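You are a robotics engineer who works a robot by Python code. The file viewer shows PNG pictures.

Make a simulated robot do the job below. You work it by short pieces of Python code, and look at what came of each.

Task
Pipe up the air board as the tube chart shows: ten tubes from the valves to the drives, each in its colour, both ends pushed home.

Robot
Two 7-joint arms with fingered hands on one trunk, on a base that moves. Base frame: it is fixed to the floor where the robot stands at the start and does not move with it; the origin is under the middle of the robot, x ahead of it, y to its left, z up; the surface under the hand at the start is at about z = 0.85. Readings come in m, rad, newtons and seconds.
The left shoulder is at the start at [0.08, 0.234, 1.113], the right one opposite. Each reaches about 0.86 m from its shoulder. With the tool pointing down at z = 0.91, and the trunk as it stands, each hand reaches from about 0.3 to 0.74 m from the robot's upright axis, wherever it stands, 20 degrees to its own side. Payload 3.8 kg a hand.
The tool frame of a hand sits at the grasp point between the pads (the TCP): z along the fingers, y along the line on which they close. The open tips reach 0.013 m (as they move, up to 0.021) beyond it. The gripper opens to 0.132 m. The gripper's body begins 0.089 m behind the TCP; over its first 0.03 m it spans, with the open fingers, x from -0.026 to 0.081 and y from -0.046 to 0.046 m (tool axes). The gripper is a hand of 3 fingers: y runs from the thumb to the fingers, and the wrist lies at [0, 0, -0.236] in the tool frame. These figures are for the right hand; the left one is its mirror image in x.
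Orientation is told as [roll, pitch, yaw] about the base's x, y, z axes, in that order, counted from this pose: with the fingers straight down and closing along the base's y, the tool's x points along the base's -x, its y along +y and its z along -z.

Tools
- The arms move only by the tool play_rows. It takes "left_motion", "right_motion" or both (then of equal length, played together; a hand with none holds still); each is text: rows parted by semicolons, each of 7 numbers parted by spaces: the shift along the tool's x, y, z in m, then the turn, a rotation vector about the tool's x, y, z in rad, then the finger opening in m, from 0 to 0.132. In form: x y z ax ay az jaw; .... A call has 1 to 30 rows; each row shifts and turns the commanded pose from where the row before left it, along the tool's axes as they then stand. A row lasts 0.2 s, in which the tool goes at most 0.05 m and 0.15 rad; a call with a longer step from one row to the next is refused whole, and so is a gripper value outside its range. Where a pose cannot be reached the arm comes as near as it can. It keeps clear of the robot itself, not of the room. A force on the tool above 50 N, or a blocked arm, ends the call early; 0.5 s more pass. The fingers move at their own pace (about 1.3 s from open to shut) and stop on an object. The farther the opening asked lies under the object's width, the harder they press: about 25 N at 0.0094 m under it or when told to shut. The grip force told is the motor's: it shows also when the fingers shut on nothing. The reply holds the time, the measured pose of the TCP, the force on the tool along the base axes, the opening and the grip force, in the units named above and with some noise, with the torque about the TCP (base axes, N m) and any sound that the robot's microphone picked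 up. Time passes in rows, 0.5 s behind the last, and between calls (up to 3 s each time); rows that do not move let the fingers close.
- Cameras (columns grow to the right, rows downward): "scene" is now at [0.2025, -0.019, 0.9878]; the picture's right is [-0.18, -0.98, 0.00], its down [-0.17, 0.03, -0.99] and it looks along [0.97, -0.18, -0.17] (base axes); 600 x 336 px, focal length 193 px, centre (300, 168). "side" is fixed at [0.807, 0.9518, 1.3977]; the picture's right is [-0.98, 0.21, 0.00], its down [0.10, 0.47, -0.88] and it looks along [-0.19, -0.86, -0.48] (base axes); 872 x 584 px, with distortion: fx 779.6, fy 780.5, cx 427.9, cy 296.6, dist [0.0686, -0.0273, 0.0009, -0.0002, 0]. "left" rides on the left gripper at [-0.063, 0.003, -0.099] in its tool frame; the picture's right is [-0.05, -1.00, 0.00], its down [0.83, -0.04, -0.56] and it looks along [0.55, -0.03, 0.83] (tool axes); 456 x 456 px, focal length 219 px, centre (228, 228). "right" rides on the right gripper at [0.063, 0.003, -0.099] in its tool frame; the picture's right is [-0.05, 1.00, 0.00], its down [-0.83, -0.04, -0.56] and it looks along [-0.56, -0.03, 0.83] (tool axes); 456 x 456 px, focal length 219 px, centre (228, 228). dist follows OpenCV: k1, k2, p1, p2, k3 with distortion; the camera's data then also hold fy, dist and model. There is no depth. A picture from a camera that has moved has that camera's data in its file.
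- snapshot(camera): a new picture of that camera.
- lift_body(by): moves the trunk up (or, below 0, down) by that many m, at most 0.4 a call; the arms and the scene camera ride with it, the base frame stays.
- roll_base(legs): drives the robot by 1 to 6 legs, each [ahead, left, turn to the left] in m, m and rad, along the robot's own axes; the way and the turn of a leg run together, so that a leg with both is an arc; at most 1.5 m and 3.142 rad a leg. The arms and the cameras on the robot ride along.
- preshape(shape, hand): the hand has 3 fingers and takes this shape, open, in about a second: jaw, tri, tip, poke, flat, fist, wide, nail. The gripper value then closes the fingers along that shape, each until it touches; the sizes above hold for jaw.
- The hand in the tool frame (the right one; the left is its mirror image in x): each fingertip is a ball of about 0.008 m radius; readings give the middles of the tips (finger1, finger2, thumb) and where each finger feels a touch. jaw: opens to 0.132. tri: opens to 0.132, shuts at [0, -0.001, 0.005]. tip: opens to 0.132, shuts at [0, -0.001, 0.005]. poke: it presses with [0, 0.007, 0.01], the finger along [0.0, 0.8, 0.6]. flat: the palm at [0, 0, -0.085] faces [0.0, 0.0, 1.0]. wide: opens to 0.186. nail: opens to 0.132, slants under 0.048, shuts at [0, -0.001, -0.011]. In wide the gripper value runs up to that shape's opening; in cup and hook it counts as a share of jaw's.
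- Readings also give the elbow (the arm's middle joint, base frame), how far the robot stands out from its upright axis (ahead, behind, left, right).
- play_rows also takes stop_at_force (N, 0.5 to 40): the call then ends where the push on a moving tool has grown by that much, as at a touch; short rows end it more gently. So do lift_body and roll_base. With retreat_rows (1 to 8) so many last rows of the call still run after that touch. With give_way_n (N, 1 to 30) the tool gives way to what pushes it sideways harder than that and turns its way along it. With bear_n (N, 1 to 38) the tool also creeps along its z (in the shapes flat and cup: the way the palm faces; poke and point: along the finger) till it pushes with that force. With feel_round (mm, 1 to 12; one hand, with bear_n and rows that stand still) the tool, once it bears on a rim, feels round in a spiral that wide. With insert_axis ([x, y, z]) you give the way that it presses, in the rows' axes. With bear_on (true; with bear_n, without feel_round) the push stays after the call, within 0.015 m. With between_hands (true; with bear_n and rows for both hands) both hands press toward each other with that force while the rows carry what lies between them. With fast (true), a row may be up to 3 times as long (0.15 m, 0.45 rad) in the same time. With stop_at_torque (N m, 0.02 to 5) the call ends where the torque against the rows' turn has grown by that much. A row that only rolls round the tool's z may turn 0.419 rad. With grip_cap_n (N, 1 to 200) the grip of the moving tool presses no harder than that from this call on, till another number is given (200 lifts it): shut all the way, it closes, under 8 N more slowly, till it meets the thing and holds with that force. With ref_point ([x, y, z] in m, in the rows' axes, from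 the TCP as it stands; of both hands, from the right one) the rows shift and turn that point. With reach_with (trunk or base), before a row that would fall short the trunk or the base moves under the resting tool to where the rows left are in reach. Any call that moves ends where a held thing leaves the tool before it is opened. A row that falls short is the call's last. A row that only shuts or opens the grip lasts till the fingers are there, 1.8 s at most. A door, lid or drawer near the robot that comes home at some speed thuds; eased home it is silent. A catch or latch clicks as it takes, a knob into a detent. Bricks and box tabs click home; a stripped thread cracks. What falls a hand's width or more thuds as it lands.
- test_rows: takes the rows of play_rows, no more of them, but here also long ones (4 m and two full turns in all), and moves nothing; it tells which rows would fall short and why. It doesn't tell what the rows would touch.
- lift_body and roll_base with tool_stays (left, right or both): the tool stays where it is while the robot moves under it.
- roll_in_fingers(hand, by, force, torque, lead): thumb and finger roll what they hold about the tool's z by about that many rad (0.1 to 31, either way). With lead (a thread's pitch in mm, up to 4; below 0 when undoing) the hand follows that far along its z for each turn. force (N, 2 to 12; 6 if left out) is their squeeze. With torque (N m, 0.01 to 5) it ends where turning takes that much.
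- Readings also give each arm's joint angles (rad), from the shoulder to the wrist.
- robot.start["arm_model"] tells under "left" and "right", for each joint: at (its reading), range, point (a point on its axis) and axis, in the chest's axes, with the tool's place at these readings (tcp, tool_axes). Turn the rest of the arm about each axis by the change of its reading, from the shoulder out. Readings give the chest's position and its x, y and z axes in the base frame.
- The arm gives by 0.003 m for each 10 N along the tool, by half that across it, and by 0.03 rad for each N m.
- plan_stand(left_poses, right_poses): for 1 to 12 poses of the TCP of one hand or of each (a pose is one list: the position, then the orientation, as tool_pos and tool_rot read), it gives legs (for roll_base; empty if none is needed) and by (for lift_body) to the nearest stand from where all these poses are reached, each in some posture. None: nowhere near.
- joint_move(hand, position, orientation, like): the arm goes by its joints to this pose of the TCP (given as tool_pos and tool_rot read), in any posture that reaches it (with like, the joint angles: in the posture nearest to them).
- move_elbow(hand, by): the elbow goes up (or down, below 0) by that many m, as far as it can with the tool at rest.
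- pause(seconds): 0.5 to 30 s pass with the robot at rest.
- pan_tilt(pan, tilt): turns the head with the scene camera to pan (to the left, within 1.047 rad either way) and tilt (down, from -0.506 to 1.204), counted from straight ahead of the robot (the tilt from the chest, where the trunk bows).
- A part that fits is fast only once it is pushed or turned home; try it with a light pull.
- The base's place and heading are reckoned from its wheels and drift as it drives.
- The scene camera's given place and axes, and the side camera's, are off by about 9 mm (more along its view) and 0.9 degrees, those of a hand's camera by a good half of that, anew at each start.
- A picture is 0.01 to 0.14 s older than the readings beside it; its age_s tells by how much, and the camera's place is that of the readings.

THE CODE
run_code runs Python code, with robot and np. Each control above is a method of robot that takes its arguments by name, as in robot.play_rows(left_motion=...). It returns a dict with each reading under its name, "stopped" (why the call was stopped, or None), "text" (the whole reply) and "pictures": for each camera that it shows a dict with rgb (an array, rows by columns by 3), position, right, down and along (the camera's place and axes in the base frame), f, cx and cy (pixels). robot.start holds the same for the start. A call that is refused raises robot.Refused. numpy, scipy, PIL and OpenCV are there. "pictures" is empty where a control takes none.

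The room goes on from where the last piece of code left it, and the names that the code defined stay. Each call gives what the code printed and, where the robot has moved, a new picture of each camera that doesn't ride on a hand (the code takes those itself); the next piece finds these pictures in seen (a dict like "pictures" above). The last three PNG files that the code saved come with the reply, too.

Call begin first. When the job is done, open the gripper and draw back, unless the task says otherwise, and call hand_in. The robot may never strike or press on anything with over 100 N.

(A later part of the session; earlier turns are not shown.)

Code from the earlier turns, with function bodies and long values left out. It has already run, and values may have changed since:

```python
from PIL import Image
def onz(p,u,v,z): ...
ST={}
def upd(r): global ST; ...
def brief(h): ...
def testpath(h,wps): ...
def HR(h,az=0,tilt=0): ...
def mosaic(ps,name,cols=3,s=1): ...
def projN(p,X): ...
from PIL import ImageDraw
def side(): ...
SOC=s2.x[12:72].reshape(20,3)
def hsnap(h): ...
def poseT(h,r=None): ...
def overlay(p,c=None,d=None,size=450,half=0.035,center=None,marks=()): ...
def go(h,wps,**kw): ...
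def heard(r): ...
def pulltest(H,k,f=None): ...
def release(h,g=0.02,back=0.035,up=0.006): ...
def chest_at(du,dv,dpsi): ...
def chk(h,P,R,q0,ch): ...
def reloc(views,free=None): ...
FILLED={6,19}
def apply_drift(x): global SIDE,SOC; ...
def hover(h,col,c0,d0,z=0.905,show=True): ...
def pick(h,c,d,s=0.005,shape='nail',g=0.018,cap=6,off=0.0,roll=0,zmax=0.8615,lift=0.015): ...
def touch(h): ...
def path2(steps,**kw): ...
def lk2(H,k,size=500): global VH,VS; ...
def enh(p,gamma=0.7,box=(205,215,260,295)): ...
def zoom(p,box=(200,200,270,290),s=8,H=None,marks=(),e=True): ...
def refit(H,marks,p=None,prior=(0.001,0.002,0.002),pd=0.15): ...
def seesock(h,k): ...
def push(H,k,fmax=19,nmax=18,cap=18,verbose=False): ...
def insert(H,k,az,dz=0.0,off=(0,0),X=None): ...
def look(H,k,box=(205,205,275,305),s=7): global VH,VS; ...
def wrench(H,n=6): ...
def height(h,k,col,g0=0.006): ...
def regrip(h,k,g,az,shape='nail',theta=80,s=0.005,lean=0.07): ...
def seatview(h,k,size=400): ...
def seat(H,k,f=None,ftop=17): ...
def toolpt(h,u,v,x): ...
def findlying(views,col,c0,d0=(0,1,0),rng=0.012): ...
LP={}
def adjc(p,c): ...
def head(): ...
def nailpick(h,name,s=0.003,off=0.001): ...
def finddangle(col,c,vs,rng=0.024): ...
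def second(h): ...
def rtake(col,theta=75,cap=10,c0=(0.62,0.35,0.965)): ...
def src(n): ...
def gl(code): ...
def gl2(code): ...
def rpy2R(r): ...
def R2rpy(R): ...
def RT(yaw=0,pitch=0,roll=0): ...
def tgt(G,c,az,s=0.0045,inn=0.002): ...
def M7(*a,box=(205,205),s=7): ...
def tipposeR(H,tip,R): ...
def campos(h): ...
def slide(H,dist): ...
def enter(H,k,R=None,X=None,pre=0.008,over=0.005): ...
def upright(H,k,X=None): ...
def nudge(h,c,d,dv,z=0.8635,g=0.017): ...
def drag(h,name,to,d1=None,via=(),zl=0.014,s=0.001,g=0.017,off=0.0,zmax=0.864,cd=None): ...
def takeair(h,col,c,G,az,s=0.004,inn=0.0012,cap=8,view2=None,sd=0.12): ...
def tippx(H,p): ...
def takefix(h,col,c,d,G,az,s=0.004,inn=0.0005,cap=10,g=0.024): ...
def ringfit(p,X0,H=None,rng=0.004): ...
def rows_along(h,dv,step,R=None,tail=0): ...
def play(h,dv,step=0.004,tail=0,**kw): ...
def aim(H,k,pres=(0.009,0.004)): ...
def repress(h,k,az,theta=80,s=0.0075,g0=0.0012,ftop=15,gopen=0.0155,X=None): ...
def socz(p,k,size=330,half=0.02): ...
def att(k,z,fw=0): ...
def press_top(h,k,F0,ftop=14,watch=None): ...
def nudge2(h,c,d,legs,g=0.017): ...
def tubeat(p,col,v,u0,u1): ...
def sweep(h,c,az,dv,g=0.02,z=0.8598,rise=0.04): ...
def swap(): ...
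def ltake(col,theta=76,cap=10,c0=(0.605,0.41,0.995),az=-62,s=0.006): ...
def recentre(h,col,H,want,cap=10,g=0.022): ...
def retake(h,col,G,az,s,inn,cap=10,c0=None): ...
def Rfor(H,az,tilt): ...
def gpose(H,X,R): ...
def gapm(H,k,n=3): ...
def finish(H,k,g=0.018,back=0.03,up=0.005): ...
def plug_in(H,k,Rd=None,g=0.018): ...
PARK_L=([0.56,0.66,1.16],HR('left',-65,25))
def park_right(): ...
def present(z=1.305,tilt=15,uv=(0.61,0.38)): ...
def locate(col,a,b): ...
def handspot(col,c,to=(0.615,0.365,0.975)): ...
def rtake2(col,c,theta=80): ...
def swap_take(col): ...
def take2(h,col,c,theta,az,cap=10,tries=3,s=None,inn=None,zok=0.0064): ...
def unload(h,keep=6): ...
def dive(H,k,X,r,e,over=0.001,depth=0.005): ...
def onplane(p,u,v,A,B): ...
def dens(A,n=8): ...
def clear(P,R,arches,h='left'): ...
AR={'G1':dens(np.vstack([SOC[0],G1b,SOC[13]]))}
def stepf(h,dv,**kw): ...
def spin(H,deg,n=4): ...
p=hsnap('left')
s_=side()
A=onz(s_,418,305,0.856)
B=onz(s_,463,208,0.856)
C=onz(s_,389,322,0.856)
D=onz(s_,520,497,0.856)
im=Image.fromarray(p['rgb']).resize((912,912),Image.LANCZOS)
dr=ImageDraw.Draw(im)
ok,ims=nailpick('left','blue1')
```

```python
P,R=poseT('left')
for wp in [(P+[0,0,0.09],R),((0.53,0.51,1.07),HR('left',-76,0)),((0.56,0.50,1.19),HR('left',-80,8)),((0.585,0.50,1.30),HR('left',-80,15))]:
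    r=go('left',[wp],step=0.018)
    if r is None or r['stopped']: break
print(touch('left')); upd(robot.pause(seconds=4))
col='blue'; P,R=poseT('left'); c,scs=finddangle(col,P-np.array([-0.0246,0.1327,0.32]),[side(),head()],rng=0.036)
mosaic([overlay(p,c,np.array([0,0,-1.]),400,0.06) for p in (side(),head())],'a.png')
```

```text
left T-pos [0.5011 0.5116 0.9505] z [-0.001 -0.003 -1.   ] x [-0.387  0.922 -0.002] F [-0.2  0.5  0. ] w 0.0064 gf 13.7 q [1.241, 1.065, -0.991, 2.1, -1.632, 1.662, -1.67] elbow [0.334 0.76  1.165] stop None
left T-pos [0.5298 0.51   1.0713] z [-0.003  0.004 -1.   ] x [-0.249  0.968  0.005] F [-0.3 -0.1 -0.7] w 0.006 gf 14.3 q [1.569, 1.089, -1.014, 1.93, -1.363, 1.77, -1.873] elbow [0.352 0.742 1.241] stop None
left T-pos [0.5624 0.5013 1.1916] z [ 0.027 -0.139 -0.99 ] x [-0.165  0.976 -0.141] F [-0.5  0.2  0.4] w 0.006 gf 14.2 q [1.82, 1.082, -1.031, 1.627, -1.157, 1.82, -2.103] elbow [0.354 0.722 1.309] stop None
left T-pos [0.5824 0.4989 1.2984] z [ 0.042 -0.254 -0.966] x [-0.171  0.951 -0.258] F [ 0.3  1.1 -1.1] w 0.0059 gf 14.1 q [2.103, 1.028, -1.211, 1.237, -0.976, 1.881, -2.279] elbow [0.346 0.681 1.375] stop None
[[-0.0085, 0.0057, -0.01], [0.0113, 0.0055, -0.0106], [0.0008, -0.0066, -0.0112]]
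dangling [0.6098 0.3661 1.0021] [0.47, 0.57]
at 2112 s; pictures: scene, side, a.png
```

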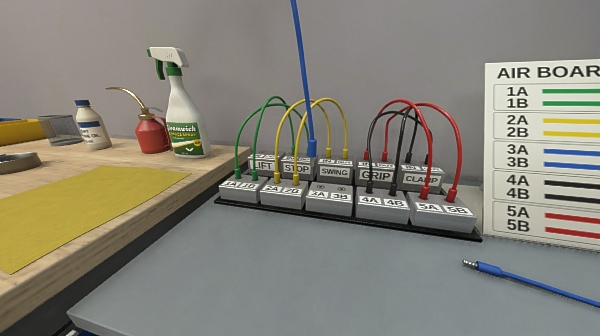

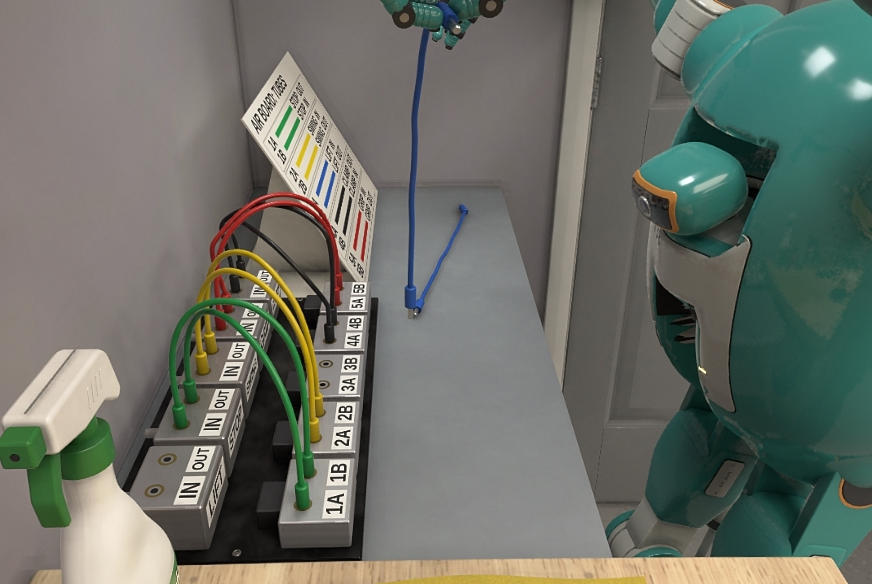

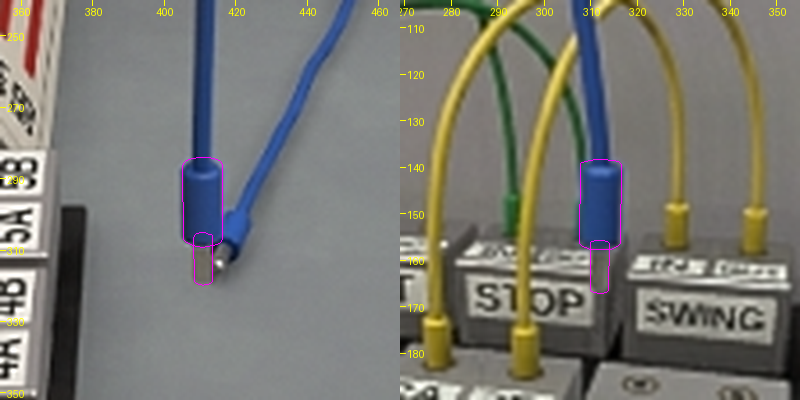

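```python
c=handspot(col,c,to=(0.62,0.368,0.975)); print(touch('left'))
HB,ims=rtake2(col,c); print(HB is not None,touch('right'),touch('left')); mosaic(ims,'a.png',cols=4)
```

```text
left T-pos [0.5923 0.5008 1.2713] z [ 0.042 -0.254 -0.966] x [-0.17   0.951 -0.258] F [-0.4 -0.7 -0.8] w 0.0059 gf 14.5 q [2.049, 1.035, -1.211, 1.281, -1.0, 1.831, -2.286] elbow [0.351 0.69  1.362] stop None
dangling [0.6195 0.3673 0.9747] [0.55, 0.56]
[[-0.0071, 0.006, -0.0096], [0.0113, 0.0048, -0.011], [0.0017, -0.0056, -0.0108]]
right T-pos [0.5971 0.1798 1.0593] z [ 0.438  0.626 -0.645] x [0.37  0.528 0.765] F [-0.1  0.9 -0.3] w 0.0326 gf 0.0 q [1.672, 1.689, -1.593, 2.471, -1.993, 0.506, -0.874] elbow [ 0.387 -0.234  1.295] stop None
right T-pos [0.604  0.3344 1.0068] z [ 0.494  0.853 -0.17 ] x [0.085 0.147 0.985] F [ 0.3 -0.6  0.6] w 0.0323 gf 0.2 q [0.552, 0.834, -0.726, 2.279, -2.869, 0.553, -0.913] elbow [ 0.41  -0.151  0.987] stop None
dangling [0.6204 0.3696 0.9752] [0.42, 0.42, 0.52]
   [0.6203 0.3694 0.9748] [ 0.0303  0.0966 -0.9949] [0.48, 0.45, 0.51]
right T-pos [0.62   0.3658 0.9806] z [ 0.495  0.866 -0.079] x [0.055 0.059 0.997] F [-0.7  0.3  0.3] w 0.0323 gf 0.1 q [0.438, 0.59, -0.642, 2.103, -2.758, 0.426, -1.255] elbow [ 0.372 -0.1    0.925] stop None
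  grip right w 0.0249 gf 0.0 touch None tips [[0.0126, 0.0209, 0.005], [-0.0122, 0.0203, 0.0056], [-0.0001, -0.0204, 0.0044]]
   in tool [-0.0055 -0.0015  0.0047] want [-0.0039 -0.001   0.0044] [0.46]
   in tool [-0.005  -0.0008  0.0046] want [-0.0039 -0.001   0.0044] [0.48]
  grip right w 0.0038 gf 4.3 touch [[0.0075, 0.005, 0.0051], [-0.0121, 0.0065, 0.0049], [-0.0009, -0.007, 0.0038]] tips [[0.0121, 0.0103, 0.0067], [-0.0121, 0.0123, 0.0066], [-0.0002, -0.0131, 0.0052]]
  grip right w 0.0043 gf 10.1 touch [[0.0065, 0.0061, 0.0036], [-0.011, 0.0061, 0.0052], [-0.0004, -0.0053, 0.0036]] tips [[0.0117, 0.009, 0.0052], [-0.0122, 0.0113, 0.0064], [-0.0001, -0.0119, 0.0045]]
True [[0.0068, 0.0062, 0.004], [-0.0105, 0.0062, 0.0047], [0.0005, -0.0049, 0.0033]] [[-0.0071, 0.0062, -0.0098], [0.0109, 0.0038, -0.0111], [0.0008, -0.0056, -0.0108]]
at 2135 s; pictures: scene, side, a.png
```

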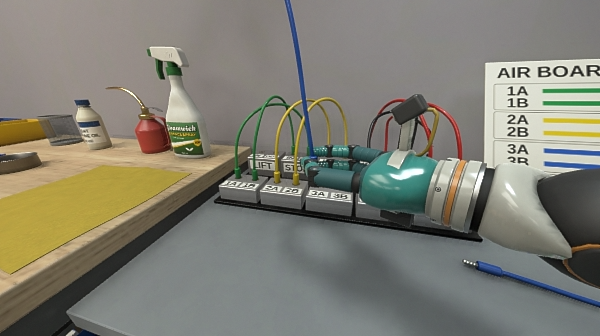

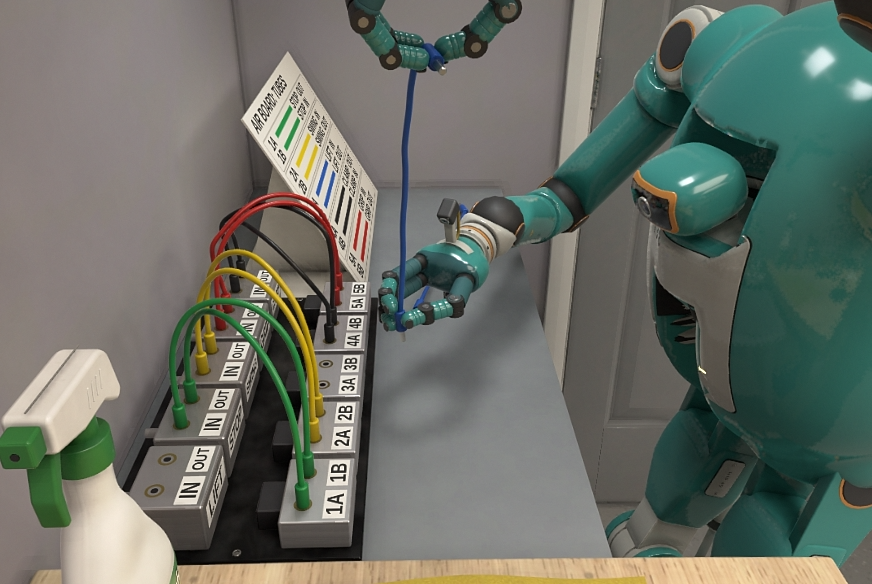

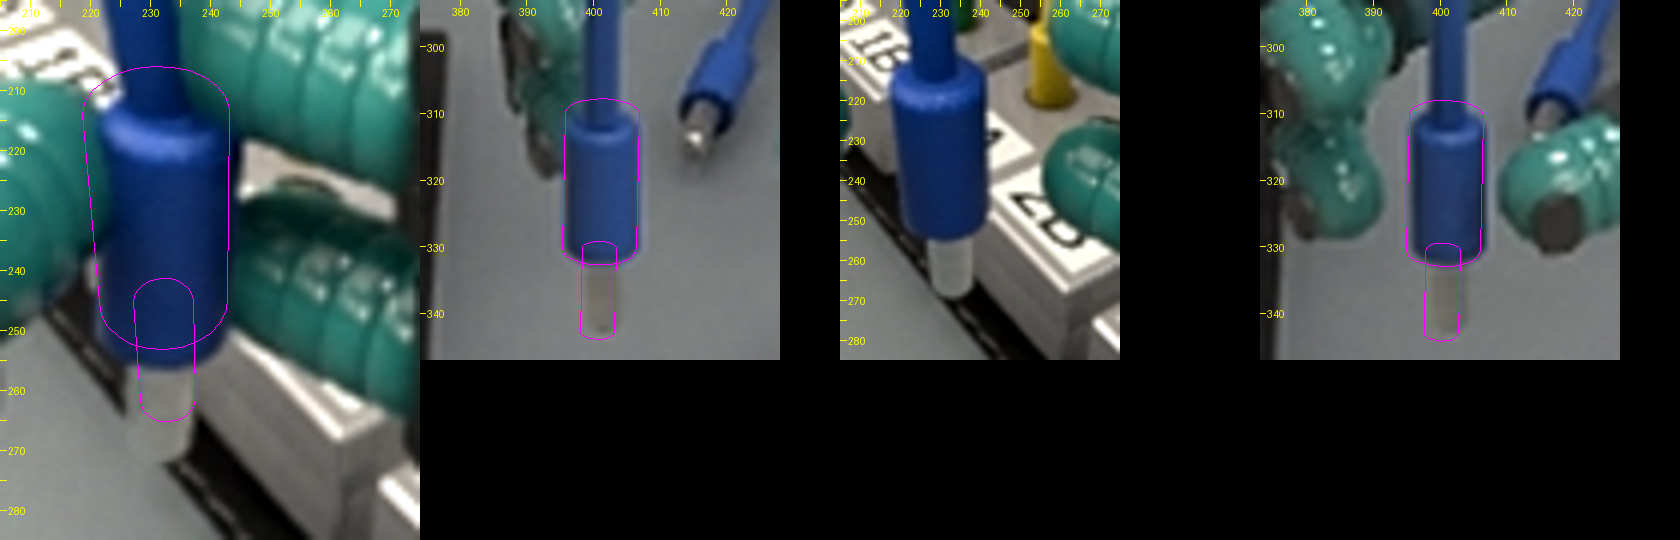

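```python
HB,ims=take2('right',col,np.array([0.6203,0.3694,0.9748]),73,60); print(HB is not None,touch('right'),touch('left')); mosaic(ims,'a.png',cols=4)
```

```text
grip right w 0.034 gf 0.1 touch None tips [[0.0126, 0.0248, 0.0045], [-0.0119, 0.025, 0.0042], [0.0003, -0.0258, 0.0036]]
right T-pos [0.6027 0.336  1.0117] z [ 0.479  0.828 -0.292] x [0.148 0.252 0.956] F [ 0.2 -0.2  0. ] w 0.034 gf 0.0 q [0.499, 0.648, -0.522, 2.311, -2.573, 0.864, -1.271] elbow [ 0.395 -0.109  0.945] stop None
dangling [0.6219 0.3662 0.976 ] [0.45, 0.41, 0.5]
   [0.6218 0.3661 0.976 ] [ 0.0512  0.0556 -0.9971] [0.5, 0.48, 0.48]
right T-pos [0.6192 0.3638 0.9809] z [ 0.486  0.844 -0.225] x [0.093 0.206 0.974] F [ 0.7 -0.3 -0.7] w 0.034 gf 0.1 q [0.478, 0.571, -0.592, 2.159, -2.648, 0.681, -1.356] elbow [ 0.385 -0.089  0.931] stop None
  grip right w 0.0238 gf 0.1 touch None tips [[0.0116, 0.02, 0.0047], [-0.012, 0.0198, 0.0049], [0.0002, -0.0206, 0.004]]
   in tool [-0.0042 -0.0002  0.0045] want [-0.0038 -0.001   0.0049] [0.45]
  grip right w 0.0055 gf 3.9 touch [[0.0067, 0.0065, 0.0042], [-0.0113, 0.006, 0.0057], [-0.001, -0.0047, 0.0044]] tips [[0.0122, 0.0112, 0.0055], [-0.0124, 0.0117, 0.0065], [0.0005, -0.0122, 0.0049]]
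  grip right w 0.0051 gf 9.7 touch [[0.0069, 0.0061, 0.0035], [-0.0109, 0.0061, 0.0061], [-0.0013, -0.0052, 0.0046]] tips [[0.0122, 0.0112, 0.0055], [-0.0124, 0.0117, 0.0065], [-0.0002, -0.0116, 0.0034]]
True [[0.0077, 0.006, 0.0038], [-0.0109, 0.0065, 0.006], [-0.0007, -0.0046, 0.0042]] [[-0.0073, 0.0061, -0.0101], [0.0109, 0.0036, -0.0105], [0.0007, -0.0061, -0.0113]]
at 2149 s; pictures: scene, side, a.png
```

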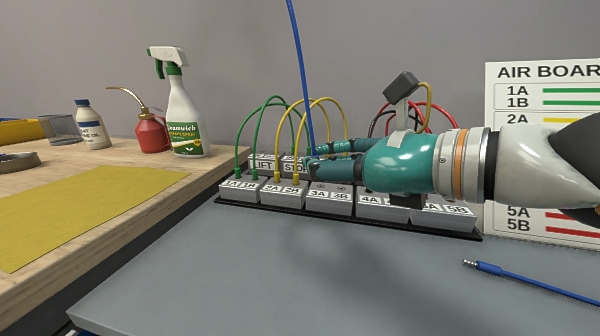

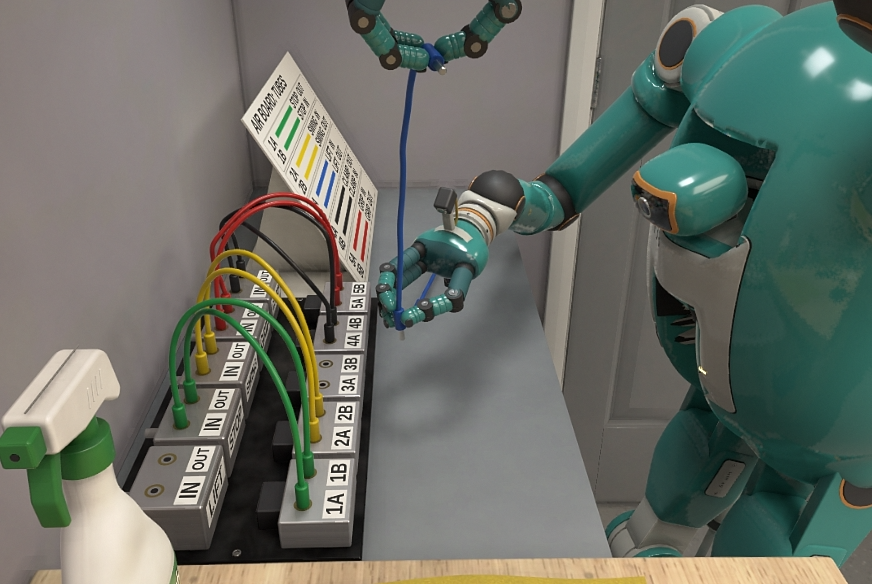

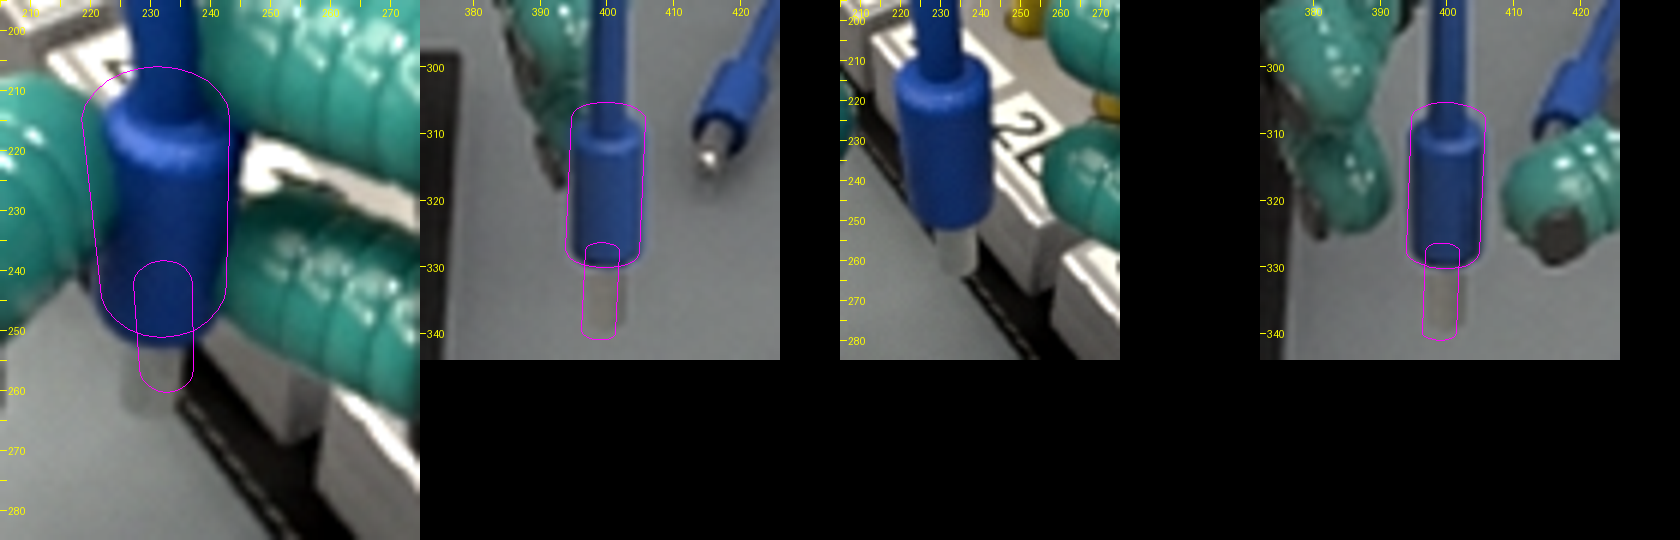

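```python
def swap_take(col,theta=78):
    if not swap(): return None,[]
    upd(robot.pause(seconds=3)); vs=[hsnap('left'),head()]; c,scs=finddangle(col,np.array([0.625,0.43,1.005]),vs,rng=0.042)
    if min(scs)<0.2: return None,[overlay(p,c,np.array([0,0,-1.]),400,0.06) for p in vs]
    return take2('left',col,c,theta,-62)
HA,ims=swap_take(col); print(HA is not None,touch('right'),touch('left')); mosaic(ims,'a.png',cols=4)
```

```text
left T-pos [0.6192 0.4396 1.0327] z [ 0.368 -0.784 -0.5  ] x [-0.214  0.452 -0.866] F [0.1 0.5 0. ] w 0.0049 gf 10.5 q [1.213, 1.265, -1.117, 1.892, -0.899, 0.59, -2.431] elbow [0.283 0.793 1.181] stop None
right T-pos [0.601  0.2785 1.2894] z [ 0.092  0.358 -0.929] x [0.226 0.901 0.369] F [-0.4  1.1  0.4] w 0.0051 gf 10.2 q [1.925, 0.93, -0.813, 1.548, -1.21, 1.796, -1.463] elbow [ 0.523 -0.041  1.33 ] stop None
[[-0.0069, 0.0041, -0.0059], [0.0113, 0.0049, -0.0096], [0.001, -0.006, -0.0101]] [[0.0071, 0.007, 0.0052], [-0.0109, 0.0059, 0.005], [-0.0009, -0.0048, 0.0037]]
  grip left w 0.0378 gf 0.0 touch None tips [[-0.0123, 0.0284, -0.0109], [0.0118, 0.0266, -0.011], [-0.0007, -0.0282, -0.0113]]
left T-pos [0.5932 0.4928 1.0659] z [ 0.366 -0.784 -0.501] x [-0.214  0.453 -0.865] F [-0.1 -0.  -0.4] w 0.0378 gf 0.0 q [1.127, 1.422, -0.977, 1.913, -0.75, 0.719, -2.541] elbow [0.238 0.808 1.202] stop None
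  grip left w 0.0362 gf 0.1 touch None tips [[-0.0119, 0.0263, 0.0054], [0.0123, 0.0251, 0.0053], [-0.0004, -0.0263, 0.0035]]
[[0.0067, 0.0073, 0.0052], [-0.0114, 0.006, 0.0046], [-0.001, -0.0047, 0.0036]]
dangling [0.6375 0.4356 1.01  ] [0.51, 0.5]
left T-pos [0.6198 0.4722 1.0438] z [ 0.461 -0.864 -0.205] x [-0.094  0.182 -0.979] F [ 0.6  0.5 -0.7] w 0.035 gf 0.0 q [0.773, 1.196, -0.71, 1.834, -0.623, 0.597, -2.847] elbow [0.236 0.796 1.103] stop None
dangling [0.6382 0.436  1.0099] [0.49, 0.45, 0.53]
   [0.6382 0.436  1.01  ] [ 0.0642  0.023  -0.9977] [0.56, 0.56, 0.53]
left T-pos [0.6378 0.4377 1.0144] z [ 0.469 -0.86  -0.2  ] x [-0.042  0.205 -0.978] F [0.4 0.2 0.4] w 0.035 gf 0.0 q [0.735, 1.018, -0.667, 1.791, -0.88, 0.588, -2.768] elbow [0.259 0.771 1.053] stop None
  grip left w 0.0223 gf 0.0 touch None tips [[-0.0123, 0.018, 0.0032], [0.0114, 0.0176, 0.0046], [0.0001, -0.0174, 0.0031]]
   in tool [ 0.0051 -0.0004  0.0031] want [ 0.0049 -0.001   0.0041] [0.55]
  grip left w 0.0063 gf 4.1 touch [[-0.0074, 0.0017, 0.0041], [0.011, 0.0042, 0.0045], [0.0001, -0.0075, 0.0039]] tips [[-0.0125, 0.007, 0.0055], [0.0119, 0.0103, 0.0049], [0.0, -0.0149, 0.0041]]
  grip left w 0.0057 gf 10.1 touch [[-0.0062, 0.0035, 0.0051], [0.0113, 0.0038, 0.0055], [0.0005, -0.0083, 0.0031]] tips [[-0.0122, 0.0061, 0.0044], [0.0119, 0.0103, 0.0049], [0.0001, -0.0132, 0.0042]]
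True [[0.0068, 0.0077, 0.0042], [-0.0106, 0.006, 0.0045], [-0.0001, -0.0048, 0.0034]] [[-0.006, 0.0028, 0.004], [0.0114, 0.0043, 0.0054], [-0.0001, -0.0082, 0.0038]]
at 2176 s; pictures: scene, side, a.png
```

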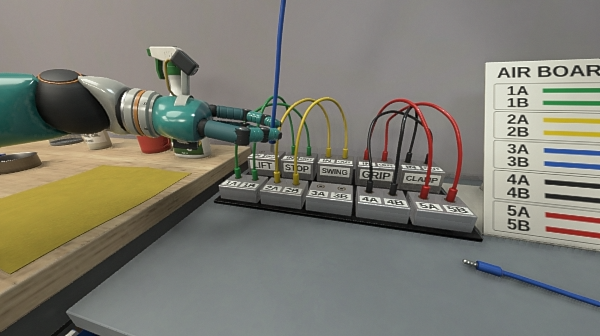

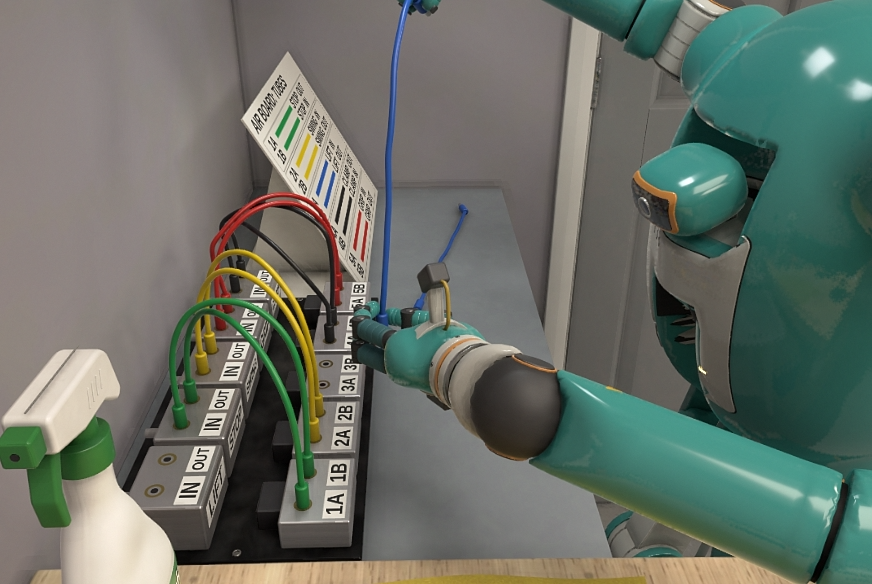

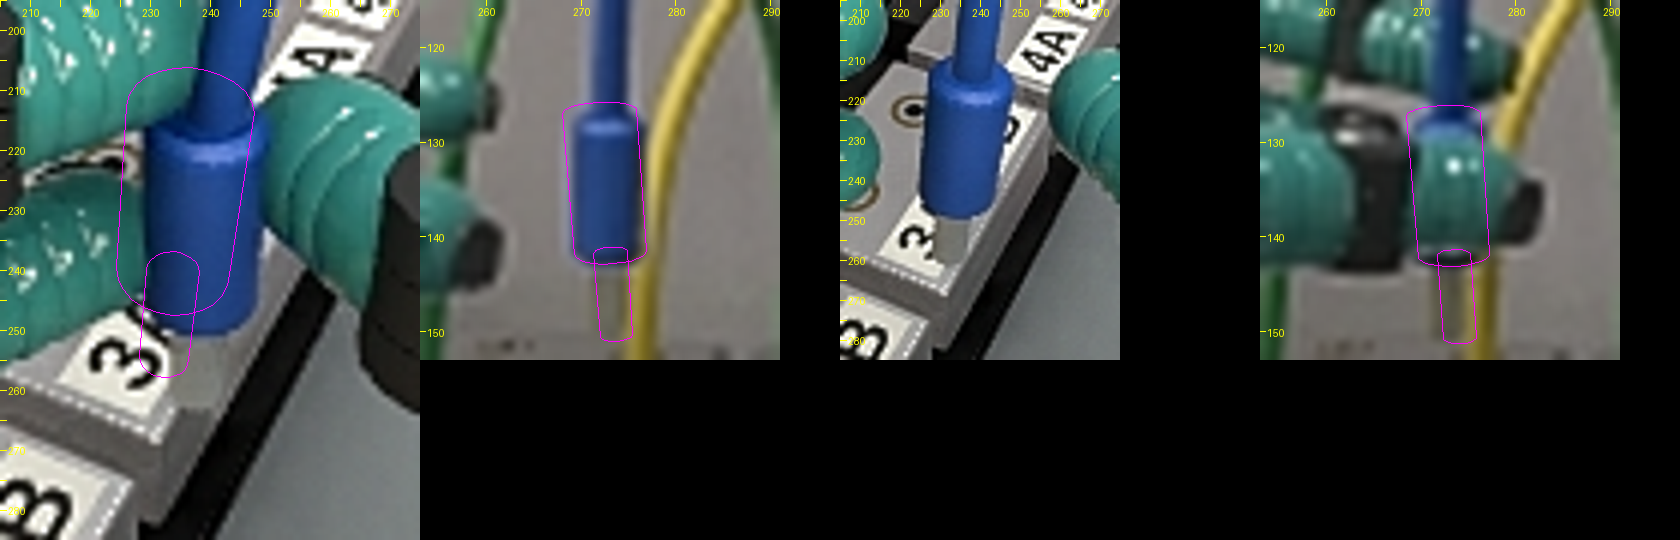

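```python
refit(HA,M7(('s',143,140),('s',267,135),('s',147,300),('s',257,300),('s',205,337),('p',174,385),('p',228,380),('p',200,410),box=(205,195),s=6))
s_=side()
G2a=np.array([onplane(s_,u,v,SOC[1],SOC[12]) for u,v in [(308,455),(303,400),(288,355),(262,320),(230,302),(200,303),(178,325),(173,365),(178,405)]]); print(G2a)
AR['G2']=dens(np.vstack([SOC[1],G2a,SOC[12]]))
k=11
for az in (-34,-38,-42):
    Rd=Rfor(HA,az,74); a=np.array([np.cos(np.radians(az)),np.sin(np.radians(az)),0]); l=np.array([-a[1],a[0],0])
    wps=[(np.array([0.645,0.51,1.08]),HR('left',-58,68)),(np.array([0.73,0.57,1.085]),HR('left',-46,68)),tipposeR(HA,SOC[k]-a*0.025+l*0.012+[0,0,0.09],Rd),tipposeR(HA,SOC[k]-a*0.02+l*0.01+[0,0,0.03],Rd),tipposeR(HA,SOC[k]-a*0.008+[0,0,0.015],Rd),tipposeR(HA,SOC[k]-a*0.003+[0,0,-0.017],Rd)]
    print(az,testpath('left',wps).split('\n')[0][:200])
    for P,R in wps: print('   ',P,clear(P,R,AR))
    print(chk('left',*wps[-1],ST['left_joint angles'],None))
```

```text
held c [ 0.0057 -0.0022  0.0042] d [ 0.9914 -0.0712  0.1095] res [ 0.5 -1.1 -0.8 -0.7 -0.5 -0.5 -0.4 -0.5 -0.7  0.5  0.5  0.7  0. ]
[[0.7049 0.5158 0.9128]
 [0.7053 0.5156 0.9763]
 [0.7159 0.5117 1.0222]
 [0.7373 0.5037 1.0534]
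 [0.7661 0.4929 1.0653]
 [0.7959 0.4818 1.058 ]
 [0.8223 0.472  1.0293]
 [0.8352 0.4672 0.9821]
 [0.8375 0.4663 0.9345]]
-34 every row is in reach
    [0.645 0.51  1.08 ] {'G1': (80, 2), 'G2': (71, 2), 'bot': 163, 'wall': 236, 'bench': 150}
    [0.73  0.57  1.085] {'G1': (67, 5), 'G2': (65, 5), 'bot': 81, 'wall': 156, 'bench': 155}
    [0.8249 0.5425 1.0337] {'G1': (17, 4), 'G2': (30, 4), 'bot': 66, 'wall': 67, 'bench': 91}
    [0.828  0.5381 0.9737] {'G1': (9, 7), 'G2': (37, 7), 'bot': 69, 'wall': 64, 'bench': 31}
    [0.8323 0.5231 0.9587] {'G1': (-2, 9), 'G2': (28, 9), 'bot': 82, 'wall': 60, 'bench': 41}
    [0.8365 0.5203 0.9267] {'G1': (0, 9), 'G2': (28, 9), 'bot': 82, 'wall': 56, 'bench': 9}
OK [ 0.89  0.57 -0.51  1.05 -1.35  0.54 -2.68][0.35 0.67 1.01]
-38 every row is in reach
    [0.645 0.51  1.08 ] {'G1': (80, 2), 'G2': (71, 2), 'bot': 163, 'wall': 236, 'bench': 150}
    [0.73  0.57  1.085] {'G1': (67, 5), 'G2': (65, 5), 'bot': 81, 'wall': 156, 'bench': 155}
    [0.8267 0.5433 1.0337] {'G1': (22, 4), 'G2': (35, 4), 'bot': 58, 'wall': 64, 'bench': 91}
    [0.8294 0.5386 0.9737] {'G1': (16, 7), 'G2': (45, 7), 'bot': 59, 'wall': 61, 'bench': 31}
    [0.8327 0.5233 0.9587] {'G1': (5, 9), 'G2': (35, 7), 'bot': 70, 'wall': 58, 'bench': 41}
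    [0.8366 0.5203 0.9267] {'G1': (6, 9), 'G2': (36, 9), 'bot': 70, 'wall': 54, 'bench': 9}
OK [ 0.89  0.45 -0.25  0.95 -1.49  0.76 -2.79][0.36 0.64 1.  ]
-42 every row is in reach
    [0.645 0.51  1.08 ] {'G1': (80, 2), 'G2': (71, 2), 'bot': 163, 'wall': 236, 'bench': 150}
    [0.73  0.57  1.085] {'G1': (67, 5), 'G2': (65, 5), 'bot': 81, 'wall': 156, 'bench': 155}
    [0.8284 0.5439 1.0337] {'G1': (26, 4), 'G2': (39, 4), 'bot': 49, 'wall': 60, 'bench': 91}
    [0.8308 0.539  0.9737] {'G1': (23, 7), 'G2': (51, 6), 'bot': 47, 'wall': 58, 'bench': 31}
    [0.833  0.5236 0.9587] {'G1': (13, 9), 'G2': (42, 7), 'bot': 57, 'wall': 56, 'bench': 16}
    [0.8367 0.5202 0.9267] {'G1': (13, 9), 'G2': (40, 5), 'bot': 56, 'wall': 52, 'bench': -16}
OK [ 0.93  0.39 -0.12  0.84 -1.53  0.9  -2.91][0.37 0.62 1.  ]
at 2176 s; pictures: scene, side
```

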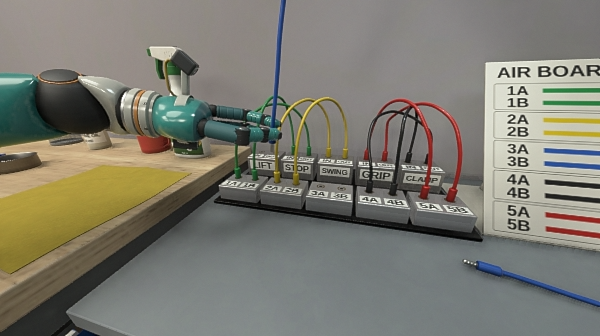

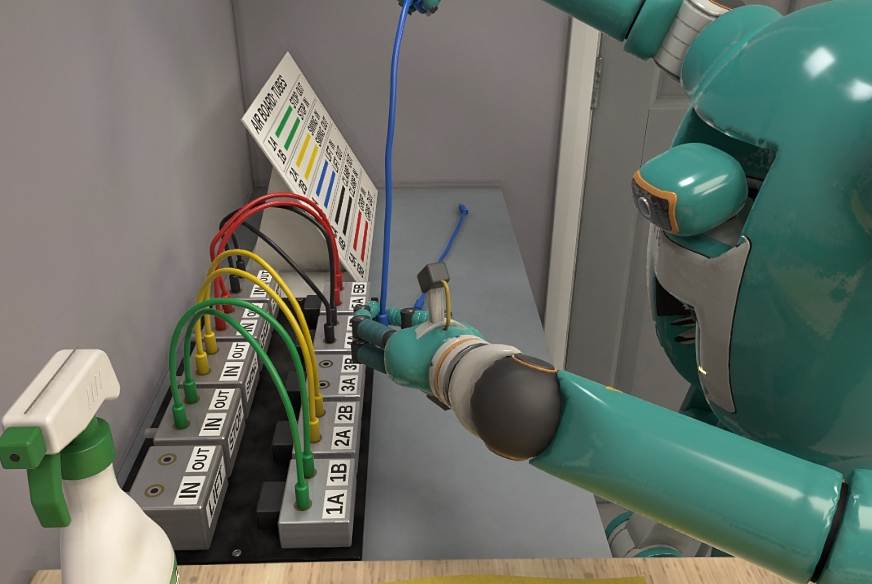

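```python
k=11; az=-38; Rd=Rfor(HA,az,73); a=np.array([np.cos(np.radians(az)),np.sin(np.radians(az)),0]); l=np.array([-a[1],a[0],0])
r=path2([(([0.645,0.51,1.08],HR('left',-58,68)),([0.62,0.35,1.245],HR('right',60,12))),
         (([0.73,0.575,1.085],HR('left',-46,68)),([0.645,0.41,1.205],HR('right',42,8))),
         (tipposeR(HA,SOC[k]-a*0.025+l*0.012+[0,0,0.09],Rd),([0.665,0.43,1.16],HR('right',28,5))),
         (tipposeR(HA,SOC[k]-a*0.02+l*0.01+[0,0,0.03],Rd),([0.675,0.44,1.13],HR('right',22,5))),
         (tipposeR(HA,SOC[k]-a*0.008+[0,0,0.015],Rd),([0.675,0.44,1.125],HR('right',22,5)))],step=0.015,astep=0.07)
upd(robot.pause(seconds=0.6)); look(HA,k)
```

```text
left T-pos [0.8331 0.5223 0.9579] z [ 0.753 -0.59  -0.291] x [-0.186  0.234 -0.954] F [-0.2 -0.1  0.7] w 0.0054 gf 9.9 q [1.012, 0.71, -0.742, 1.065, -1.045, 0.522, -2.747] elbow [0.361 0.697 1.051] stop None
right T-pos [0.6754 0.4405 1.124 ] z [ 0.078  0.033 -0.996] x [0.924 0.372 0.085] F [0.8 0.3 0.3] w 0.0051 gf 10.0 q [2.019, 0.253, -1.279, 0.754, -1.403, 1.695, -0.813] elbow [0.512 0.178 1.299] stop None
[[-0.0059, 0.0038, 0.0039], [0.0109, 0.004, 0.0042], [0.0013, -0.0087, 0.0022]] [[0.0061, 0.007, 0.005], [-0.0107, 0.0058, 0.0047], [-0.0009, -0.005, 0.0038]]
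[[-0.0062, 0.0026, 0.0041], [0.0106, 0.0031, 0.0038], [0.0015, -0.008, 0.0021]]
at 2185 s; pictures: scene, side, a.png
```

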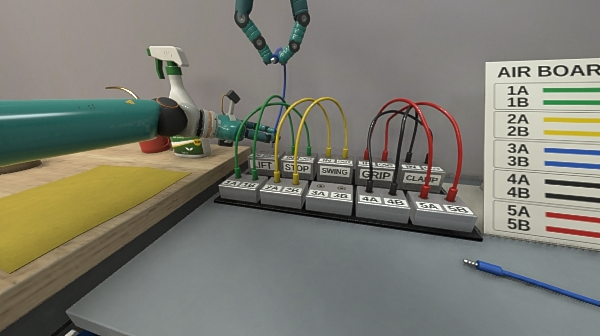

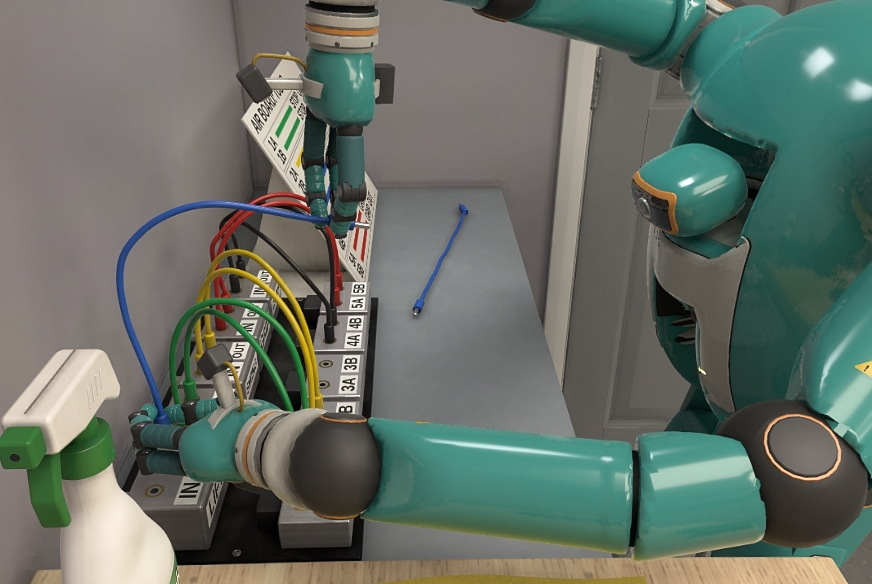

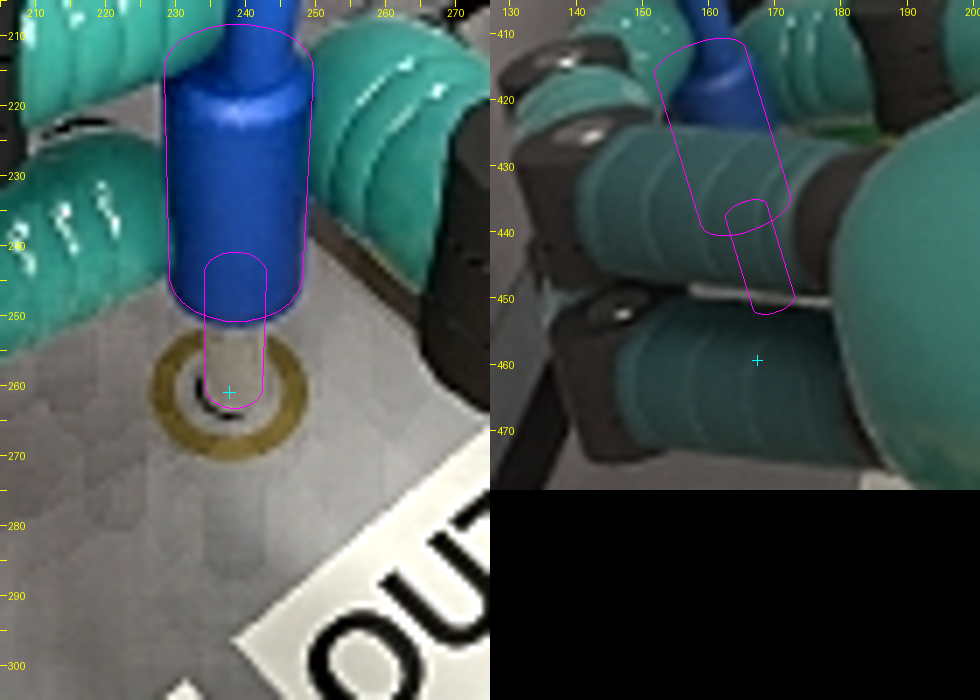

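```python
ok,ims=plug_in(HA,11,g=0.017); print(ok,FILLED,touch('right'),brief('left')); p=hsnap('left'); mosaic(ims+[socz(p,11,420)],'a.png',cols=4)
```

```text
ring 0.33 off [0.0002 0.0002] along 0.0164 across [ 0.0001  0.0009 -0.0003]
  ring 0.34 off [ 0.0006 -0.0002] along 0.0062 across [-0.0004 -0.0002 -0.0001]
  ring 0.35 off [ 0.0006 -0.001 ] along 0.0040 across [-0.0002 -0.001   0.0003]
  dive: touched False gap 0.0109 [ 1.5 -0.4  1.4]
  upright by [-0.0048  0.005   0.    ] [ 1.7 -1.2  2.8] gap 0.0088
   ['heard: snap']
  push (gap mm:N) 8.8:5 5.3:6 5.2:7 5.4:10 4.1:12 0.1:13 [ 0.2 -1.2 12.6] [[-0.0073, 0.002, 0.0], [0.0115, 0.005, 0.0066], [0.0008, -0.0054, 0.0025]]
  seat -0.2:13 0.5:15 [[-0.0065, 0.0022, 0.0013], [0.0132, 0.0059, 0.0079], [0.0012, -0.0058, 0.0018]]
  tips z [0.9404 0.9176 0.9279]
  unloaded to [1.4 0.1 7.1]
left T-pos [0.8146 0.5361 0.9375] z [ 0.753 -0.59  -0.29 ] x [-0.186  0.232 -0.955] F [ 0.4  0.2 -1.3] w 0.0182 gf 0.1 q [0.932, 0.733, -0.702, 1.114, -1.04, 0.524, -2.787] elbow [0.342 0.705 1.036] stop None
True {0, 1, 2, 3, 6, 7, 8, 9, 11, 12, 13, 14, 15, 16, 17, 18, 19} [[0.0061, 0.0074, 0.005], [-0.0113, 0.006, 0.0052], [-0.0018, -0.0049, 0.0035]] left T-pos [0.8146 0.5361 0.9375] z [ 0.753 -0.59  -0.29 ] x [-0.186  0.232 -0.955] F [ 0.4  0.2 -1.3] w 0.0182 gf 0.1 q [0.932, 0.733, -0.702, 1.114, -1.04, 0.524, -2.787] elbow [0.342 0.705 1.036] stop None
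at 2209 s; pictures: scene, side, a.png
```

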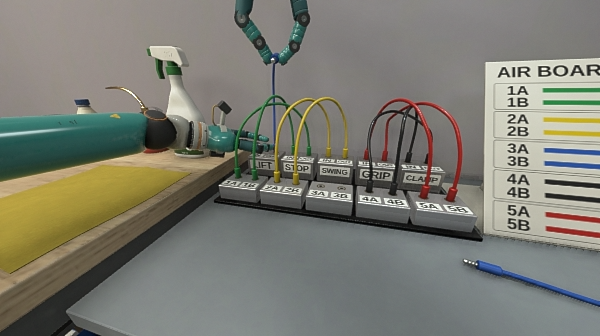

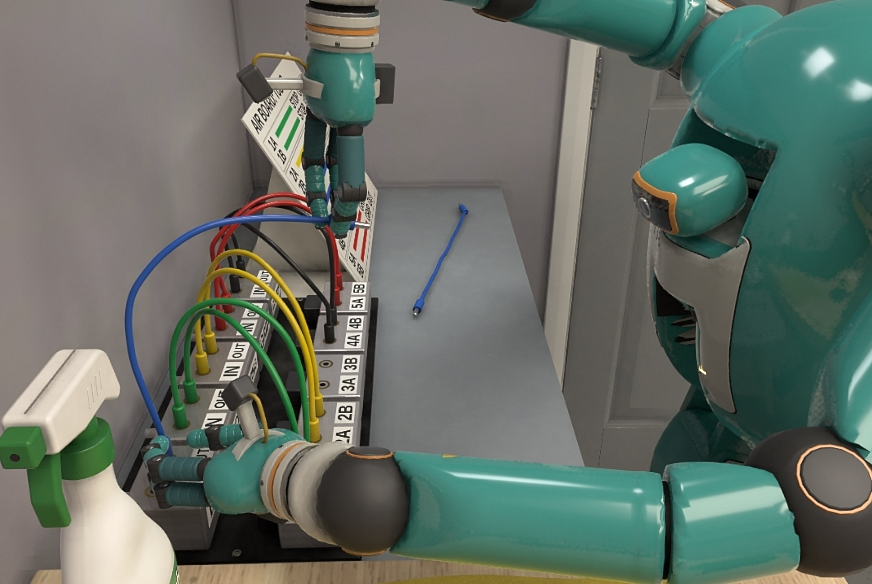

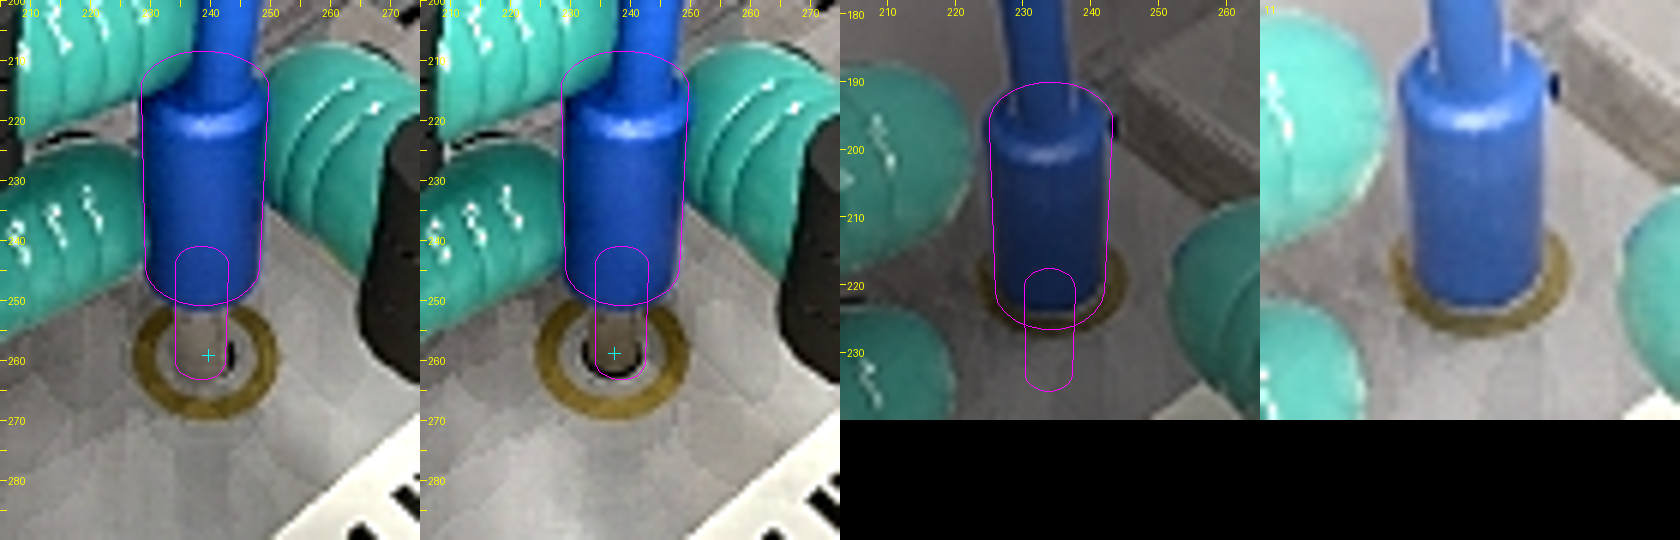

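```python
ims=repress('left',11,-38,theta=72,X=SOC[11]+[0.0004,-0.0004,0],ftop=17,gopen=0.017,g0=0.0008)
p=hsnap('left')
P,R=poseT('left'); l=np.array([0.616,0.788,0])
wps=[(P+l*0.015+[0,0,0.025],R),((0.815,0.565,1.03),HR('left',-38,70)),((0.79,0.58,1.08),HR('left',-40,66)),((0.71,0.61,1.105),HR('left',-48,60)),((0.63,0.65,1.135),HR('left',-58,45)),((0.54,0.72,1.20),PARK_L[1])]
for P_,R_ in wps: print(clear(np.array(P_),R_,AR))
mosaic(ims+[socz(p,11,420)],'a.png',cols=4)
```

```text
left T-pos [0.8184 0.5333 0.9378] z [ 0.749 -0.584 -0.314] x [-0.246  0.195 -0.949] F [-0.3 -0.4 -0.9] w 0.0182 gf 0.0 q [0.965, 0.742, -0.747, 1.107, -1.047, 0.515, -2.683] elbow [0.345 0.706 1.047] stop None
[] [-0.0003  0.0012 -0.0001] tips z [0.9419 0.9197 0.9309]
  grip left w 0.0064 gf 6.3 touch [[-0.0052, 0.003, 0.0059], [0.0114, 0.0057, 0.0069], [0.0002, -0.0066, 0.0049]] tips [[-0.012, 0.0063, 0.0051], [0.0109, 0.0133, 0.0044], [-0.0005, -0.0144, 0.0041]]
  seat 1.0:4 1.3:7 -0.9:9 -1.8:12 -1.5:15 -1.4:16 -1.0:17 [[-0.006, 0.0041, 0.0061], [0.0109, 0.0062, 0.0063], [0.0005, -0.0059, 0.0045]]
tips z [0.9398 0.918  0.929 ]
  unloaded to [-0.2  0.2  9.4]
left T-pos [0.8095 0.5392 0.9369] z [ 0.748 -0.586 -0.31 ] x [-0.246  0.189 -0.951] F [-0.1 -0.2  0.1] w 0.0163 gf 0.0 q [0.937, 0.761, -0.73, 1.14, -1.047, 0.518, -2.681] elbow [0.339 0.71  1.043] stop None
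{'G1': (19, 6), 'G2': (48, 6), 'bot': 53, 'wall': 71, 'bench': 23}
{'G1': (32, 4), 'G2': (48, 4), 'bot': 42, 'wall': 74, 'bench': 96}
{'G1': (64, 5), 'G2': (63, 5), 'bot': 43, 'wall': 98, 'bench': 145}
{'G1': (113, 5), 'G2': (115, 5), 'bot': 59, 'wall': 173, 'bench': 172}
{'G1': (193, 3), 'G2': (196, 3), 'bot': 97, 'wall': 243, 'bench': 207}
{'G1': (312, 3), 'G2': (314, 3), 'bot': 165, 'wall': 322, 'bench': 279}
at 2227 s; pictures: scene, side, a.png
```

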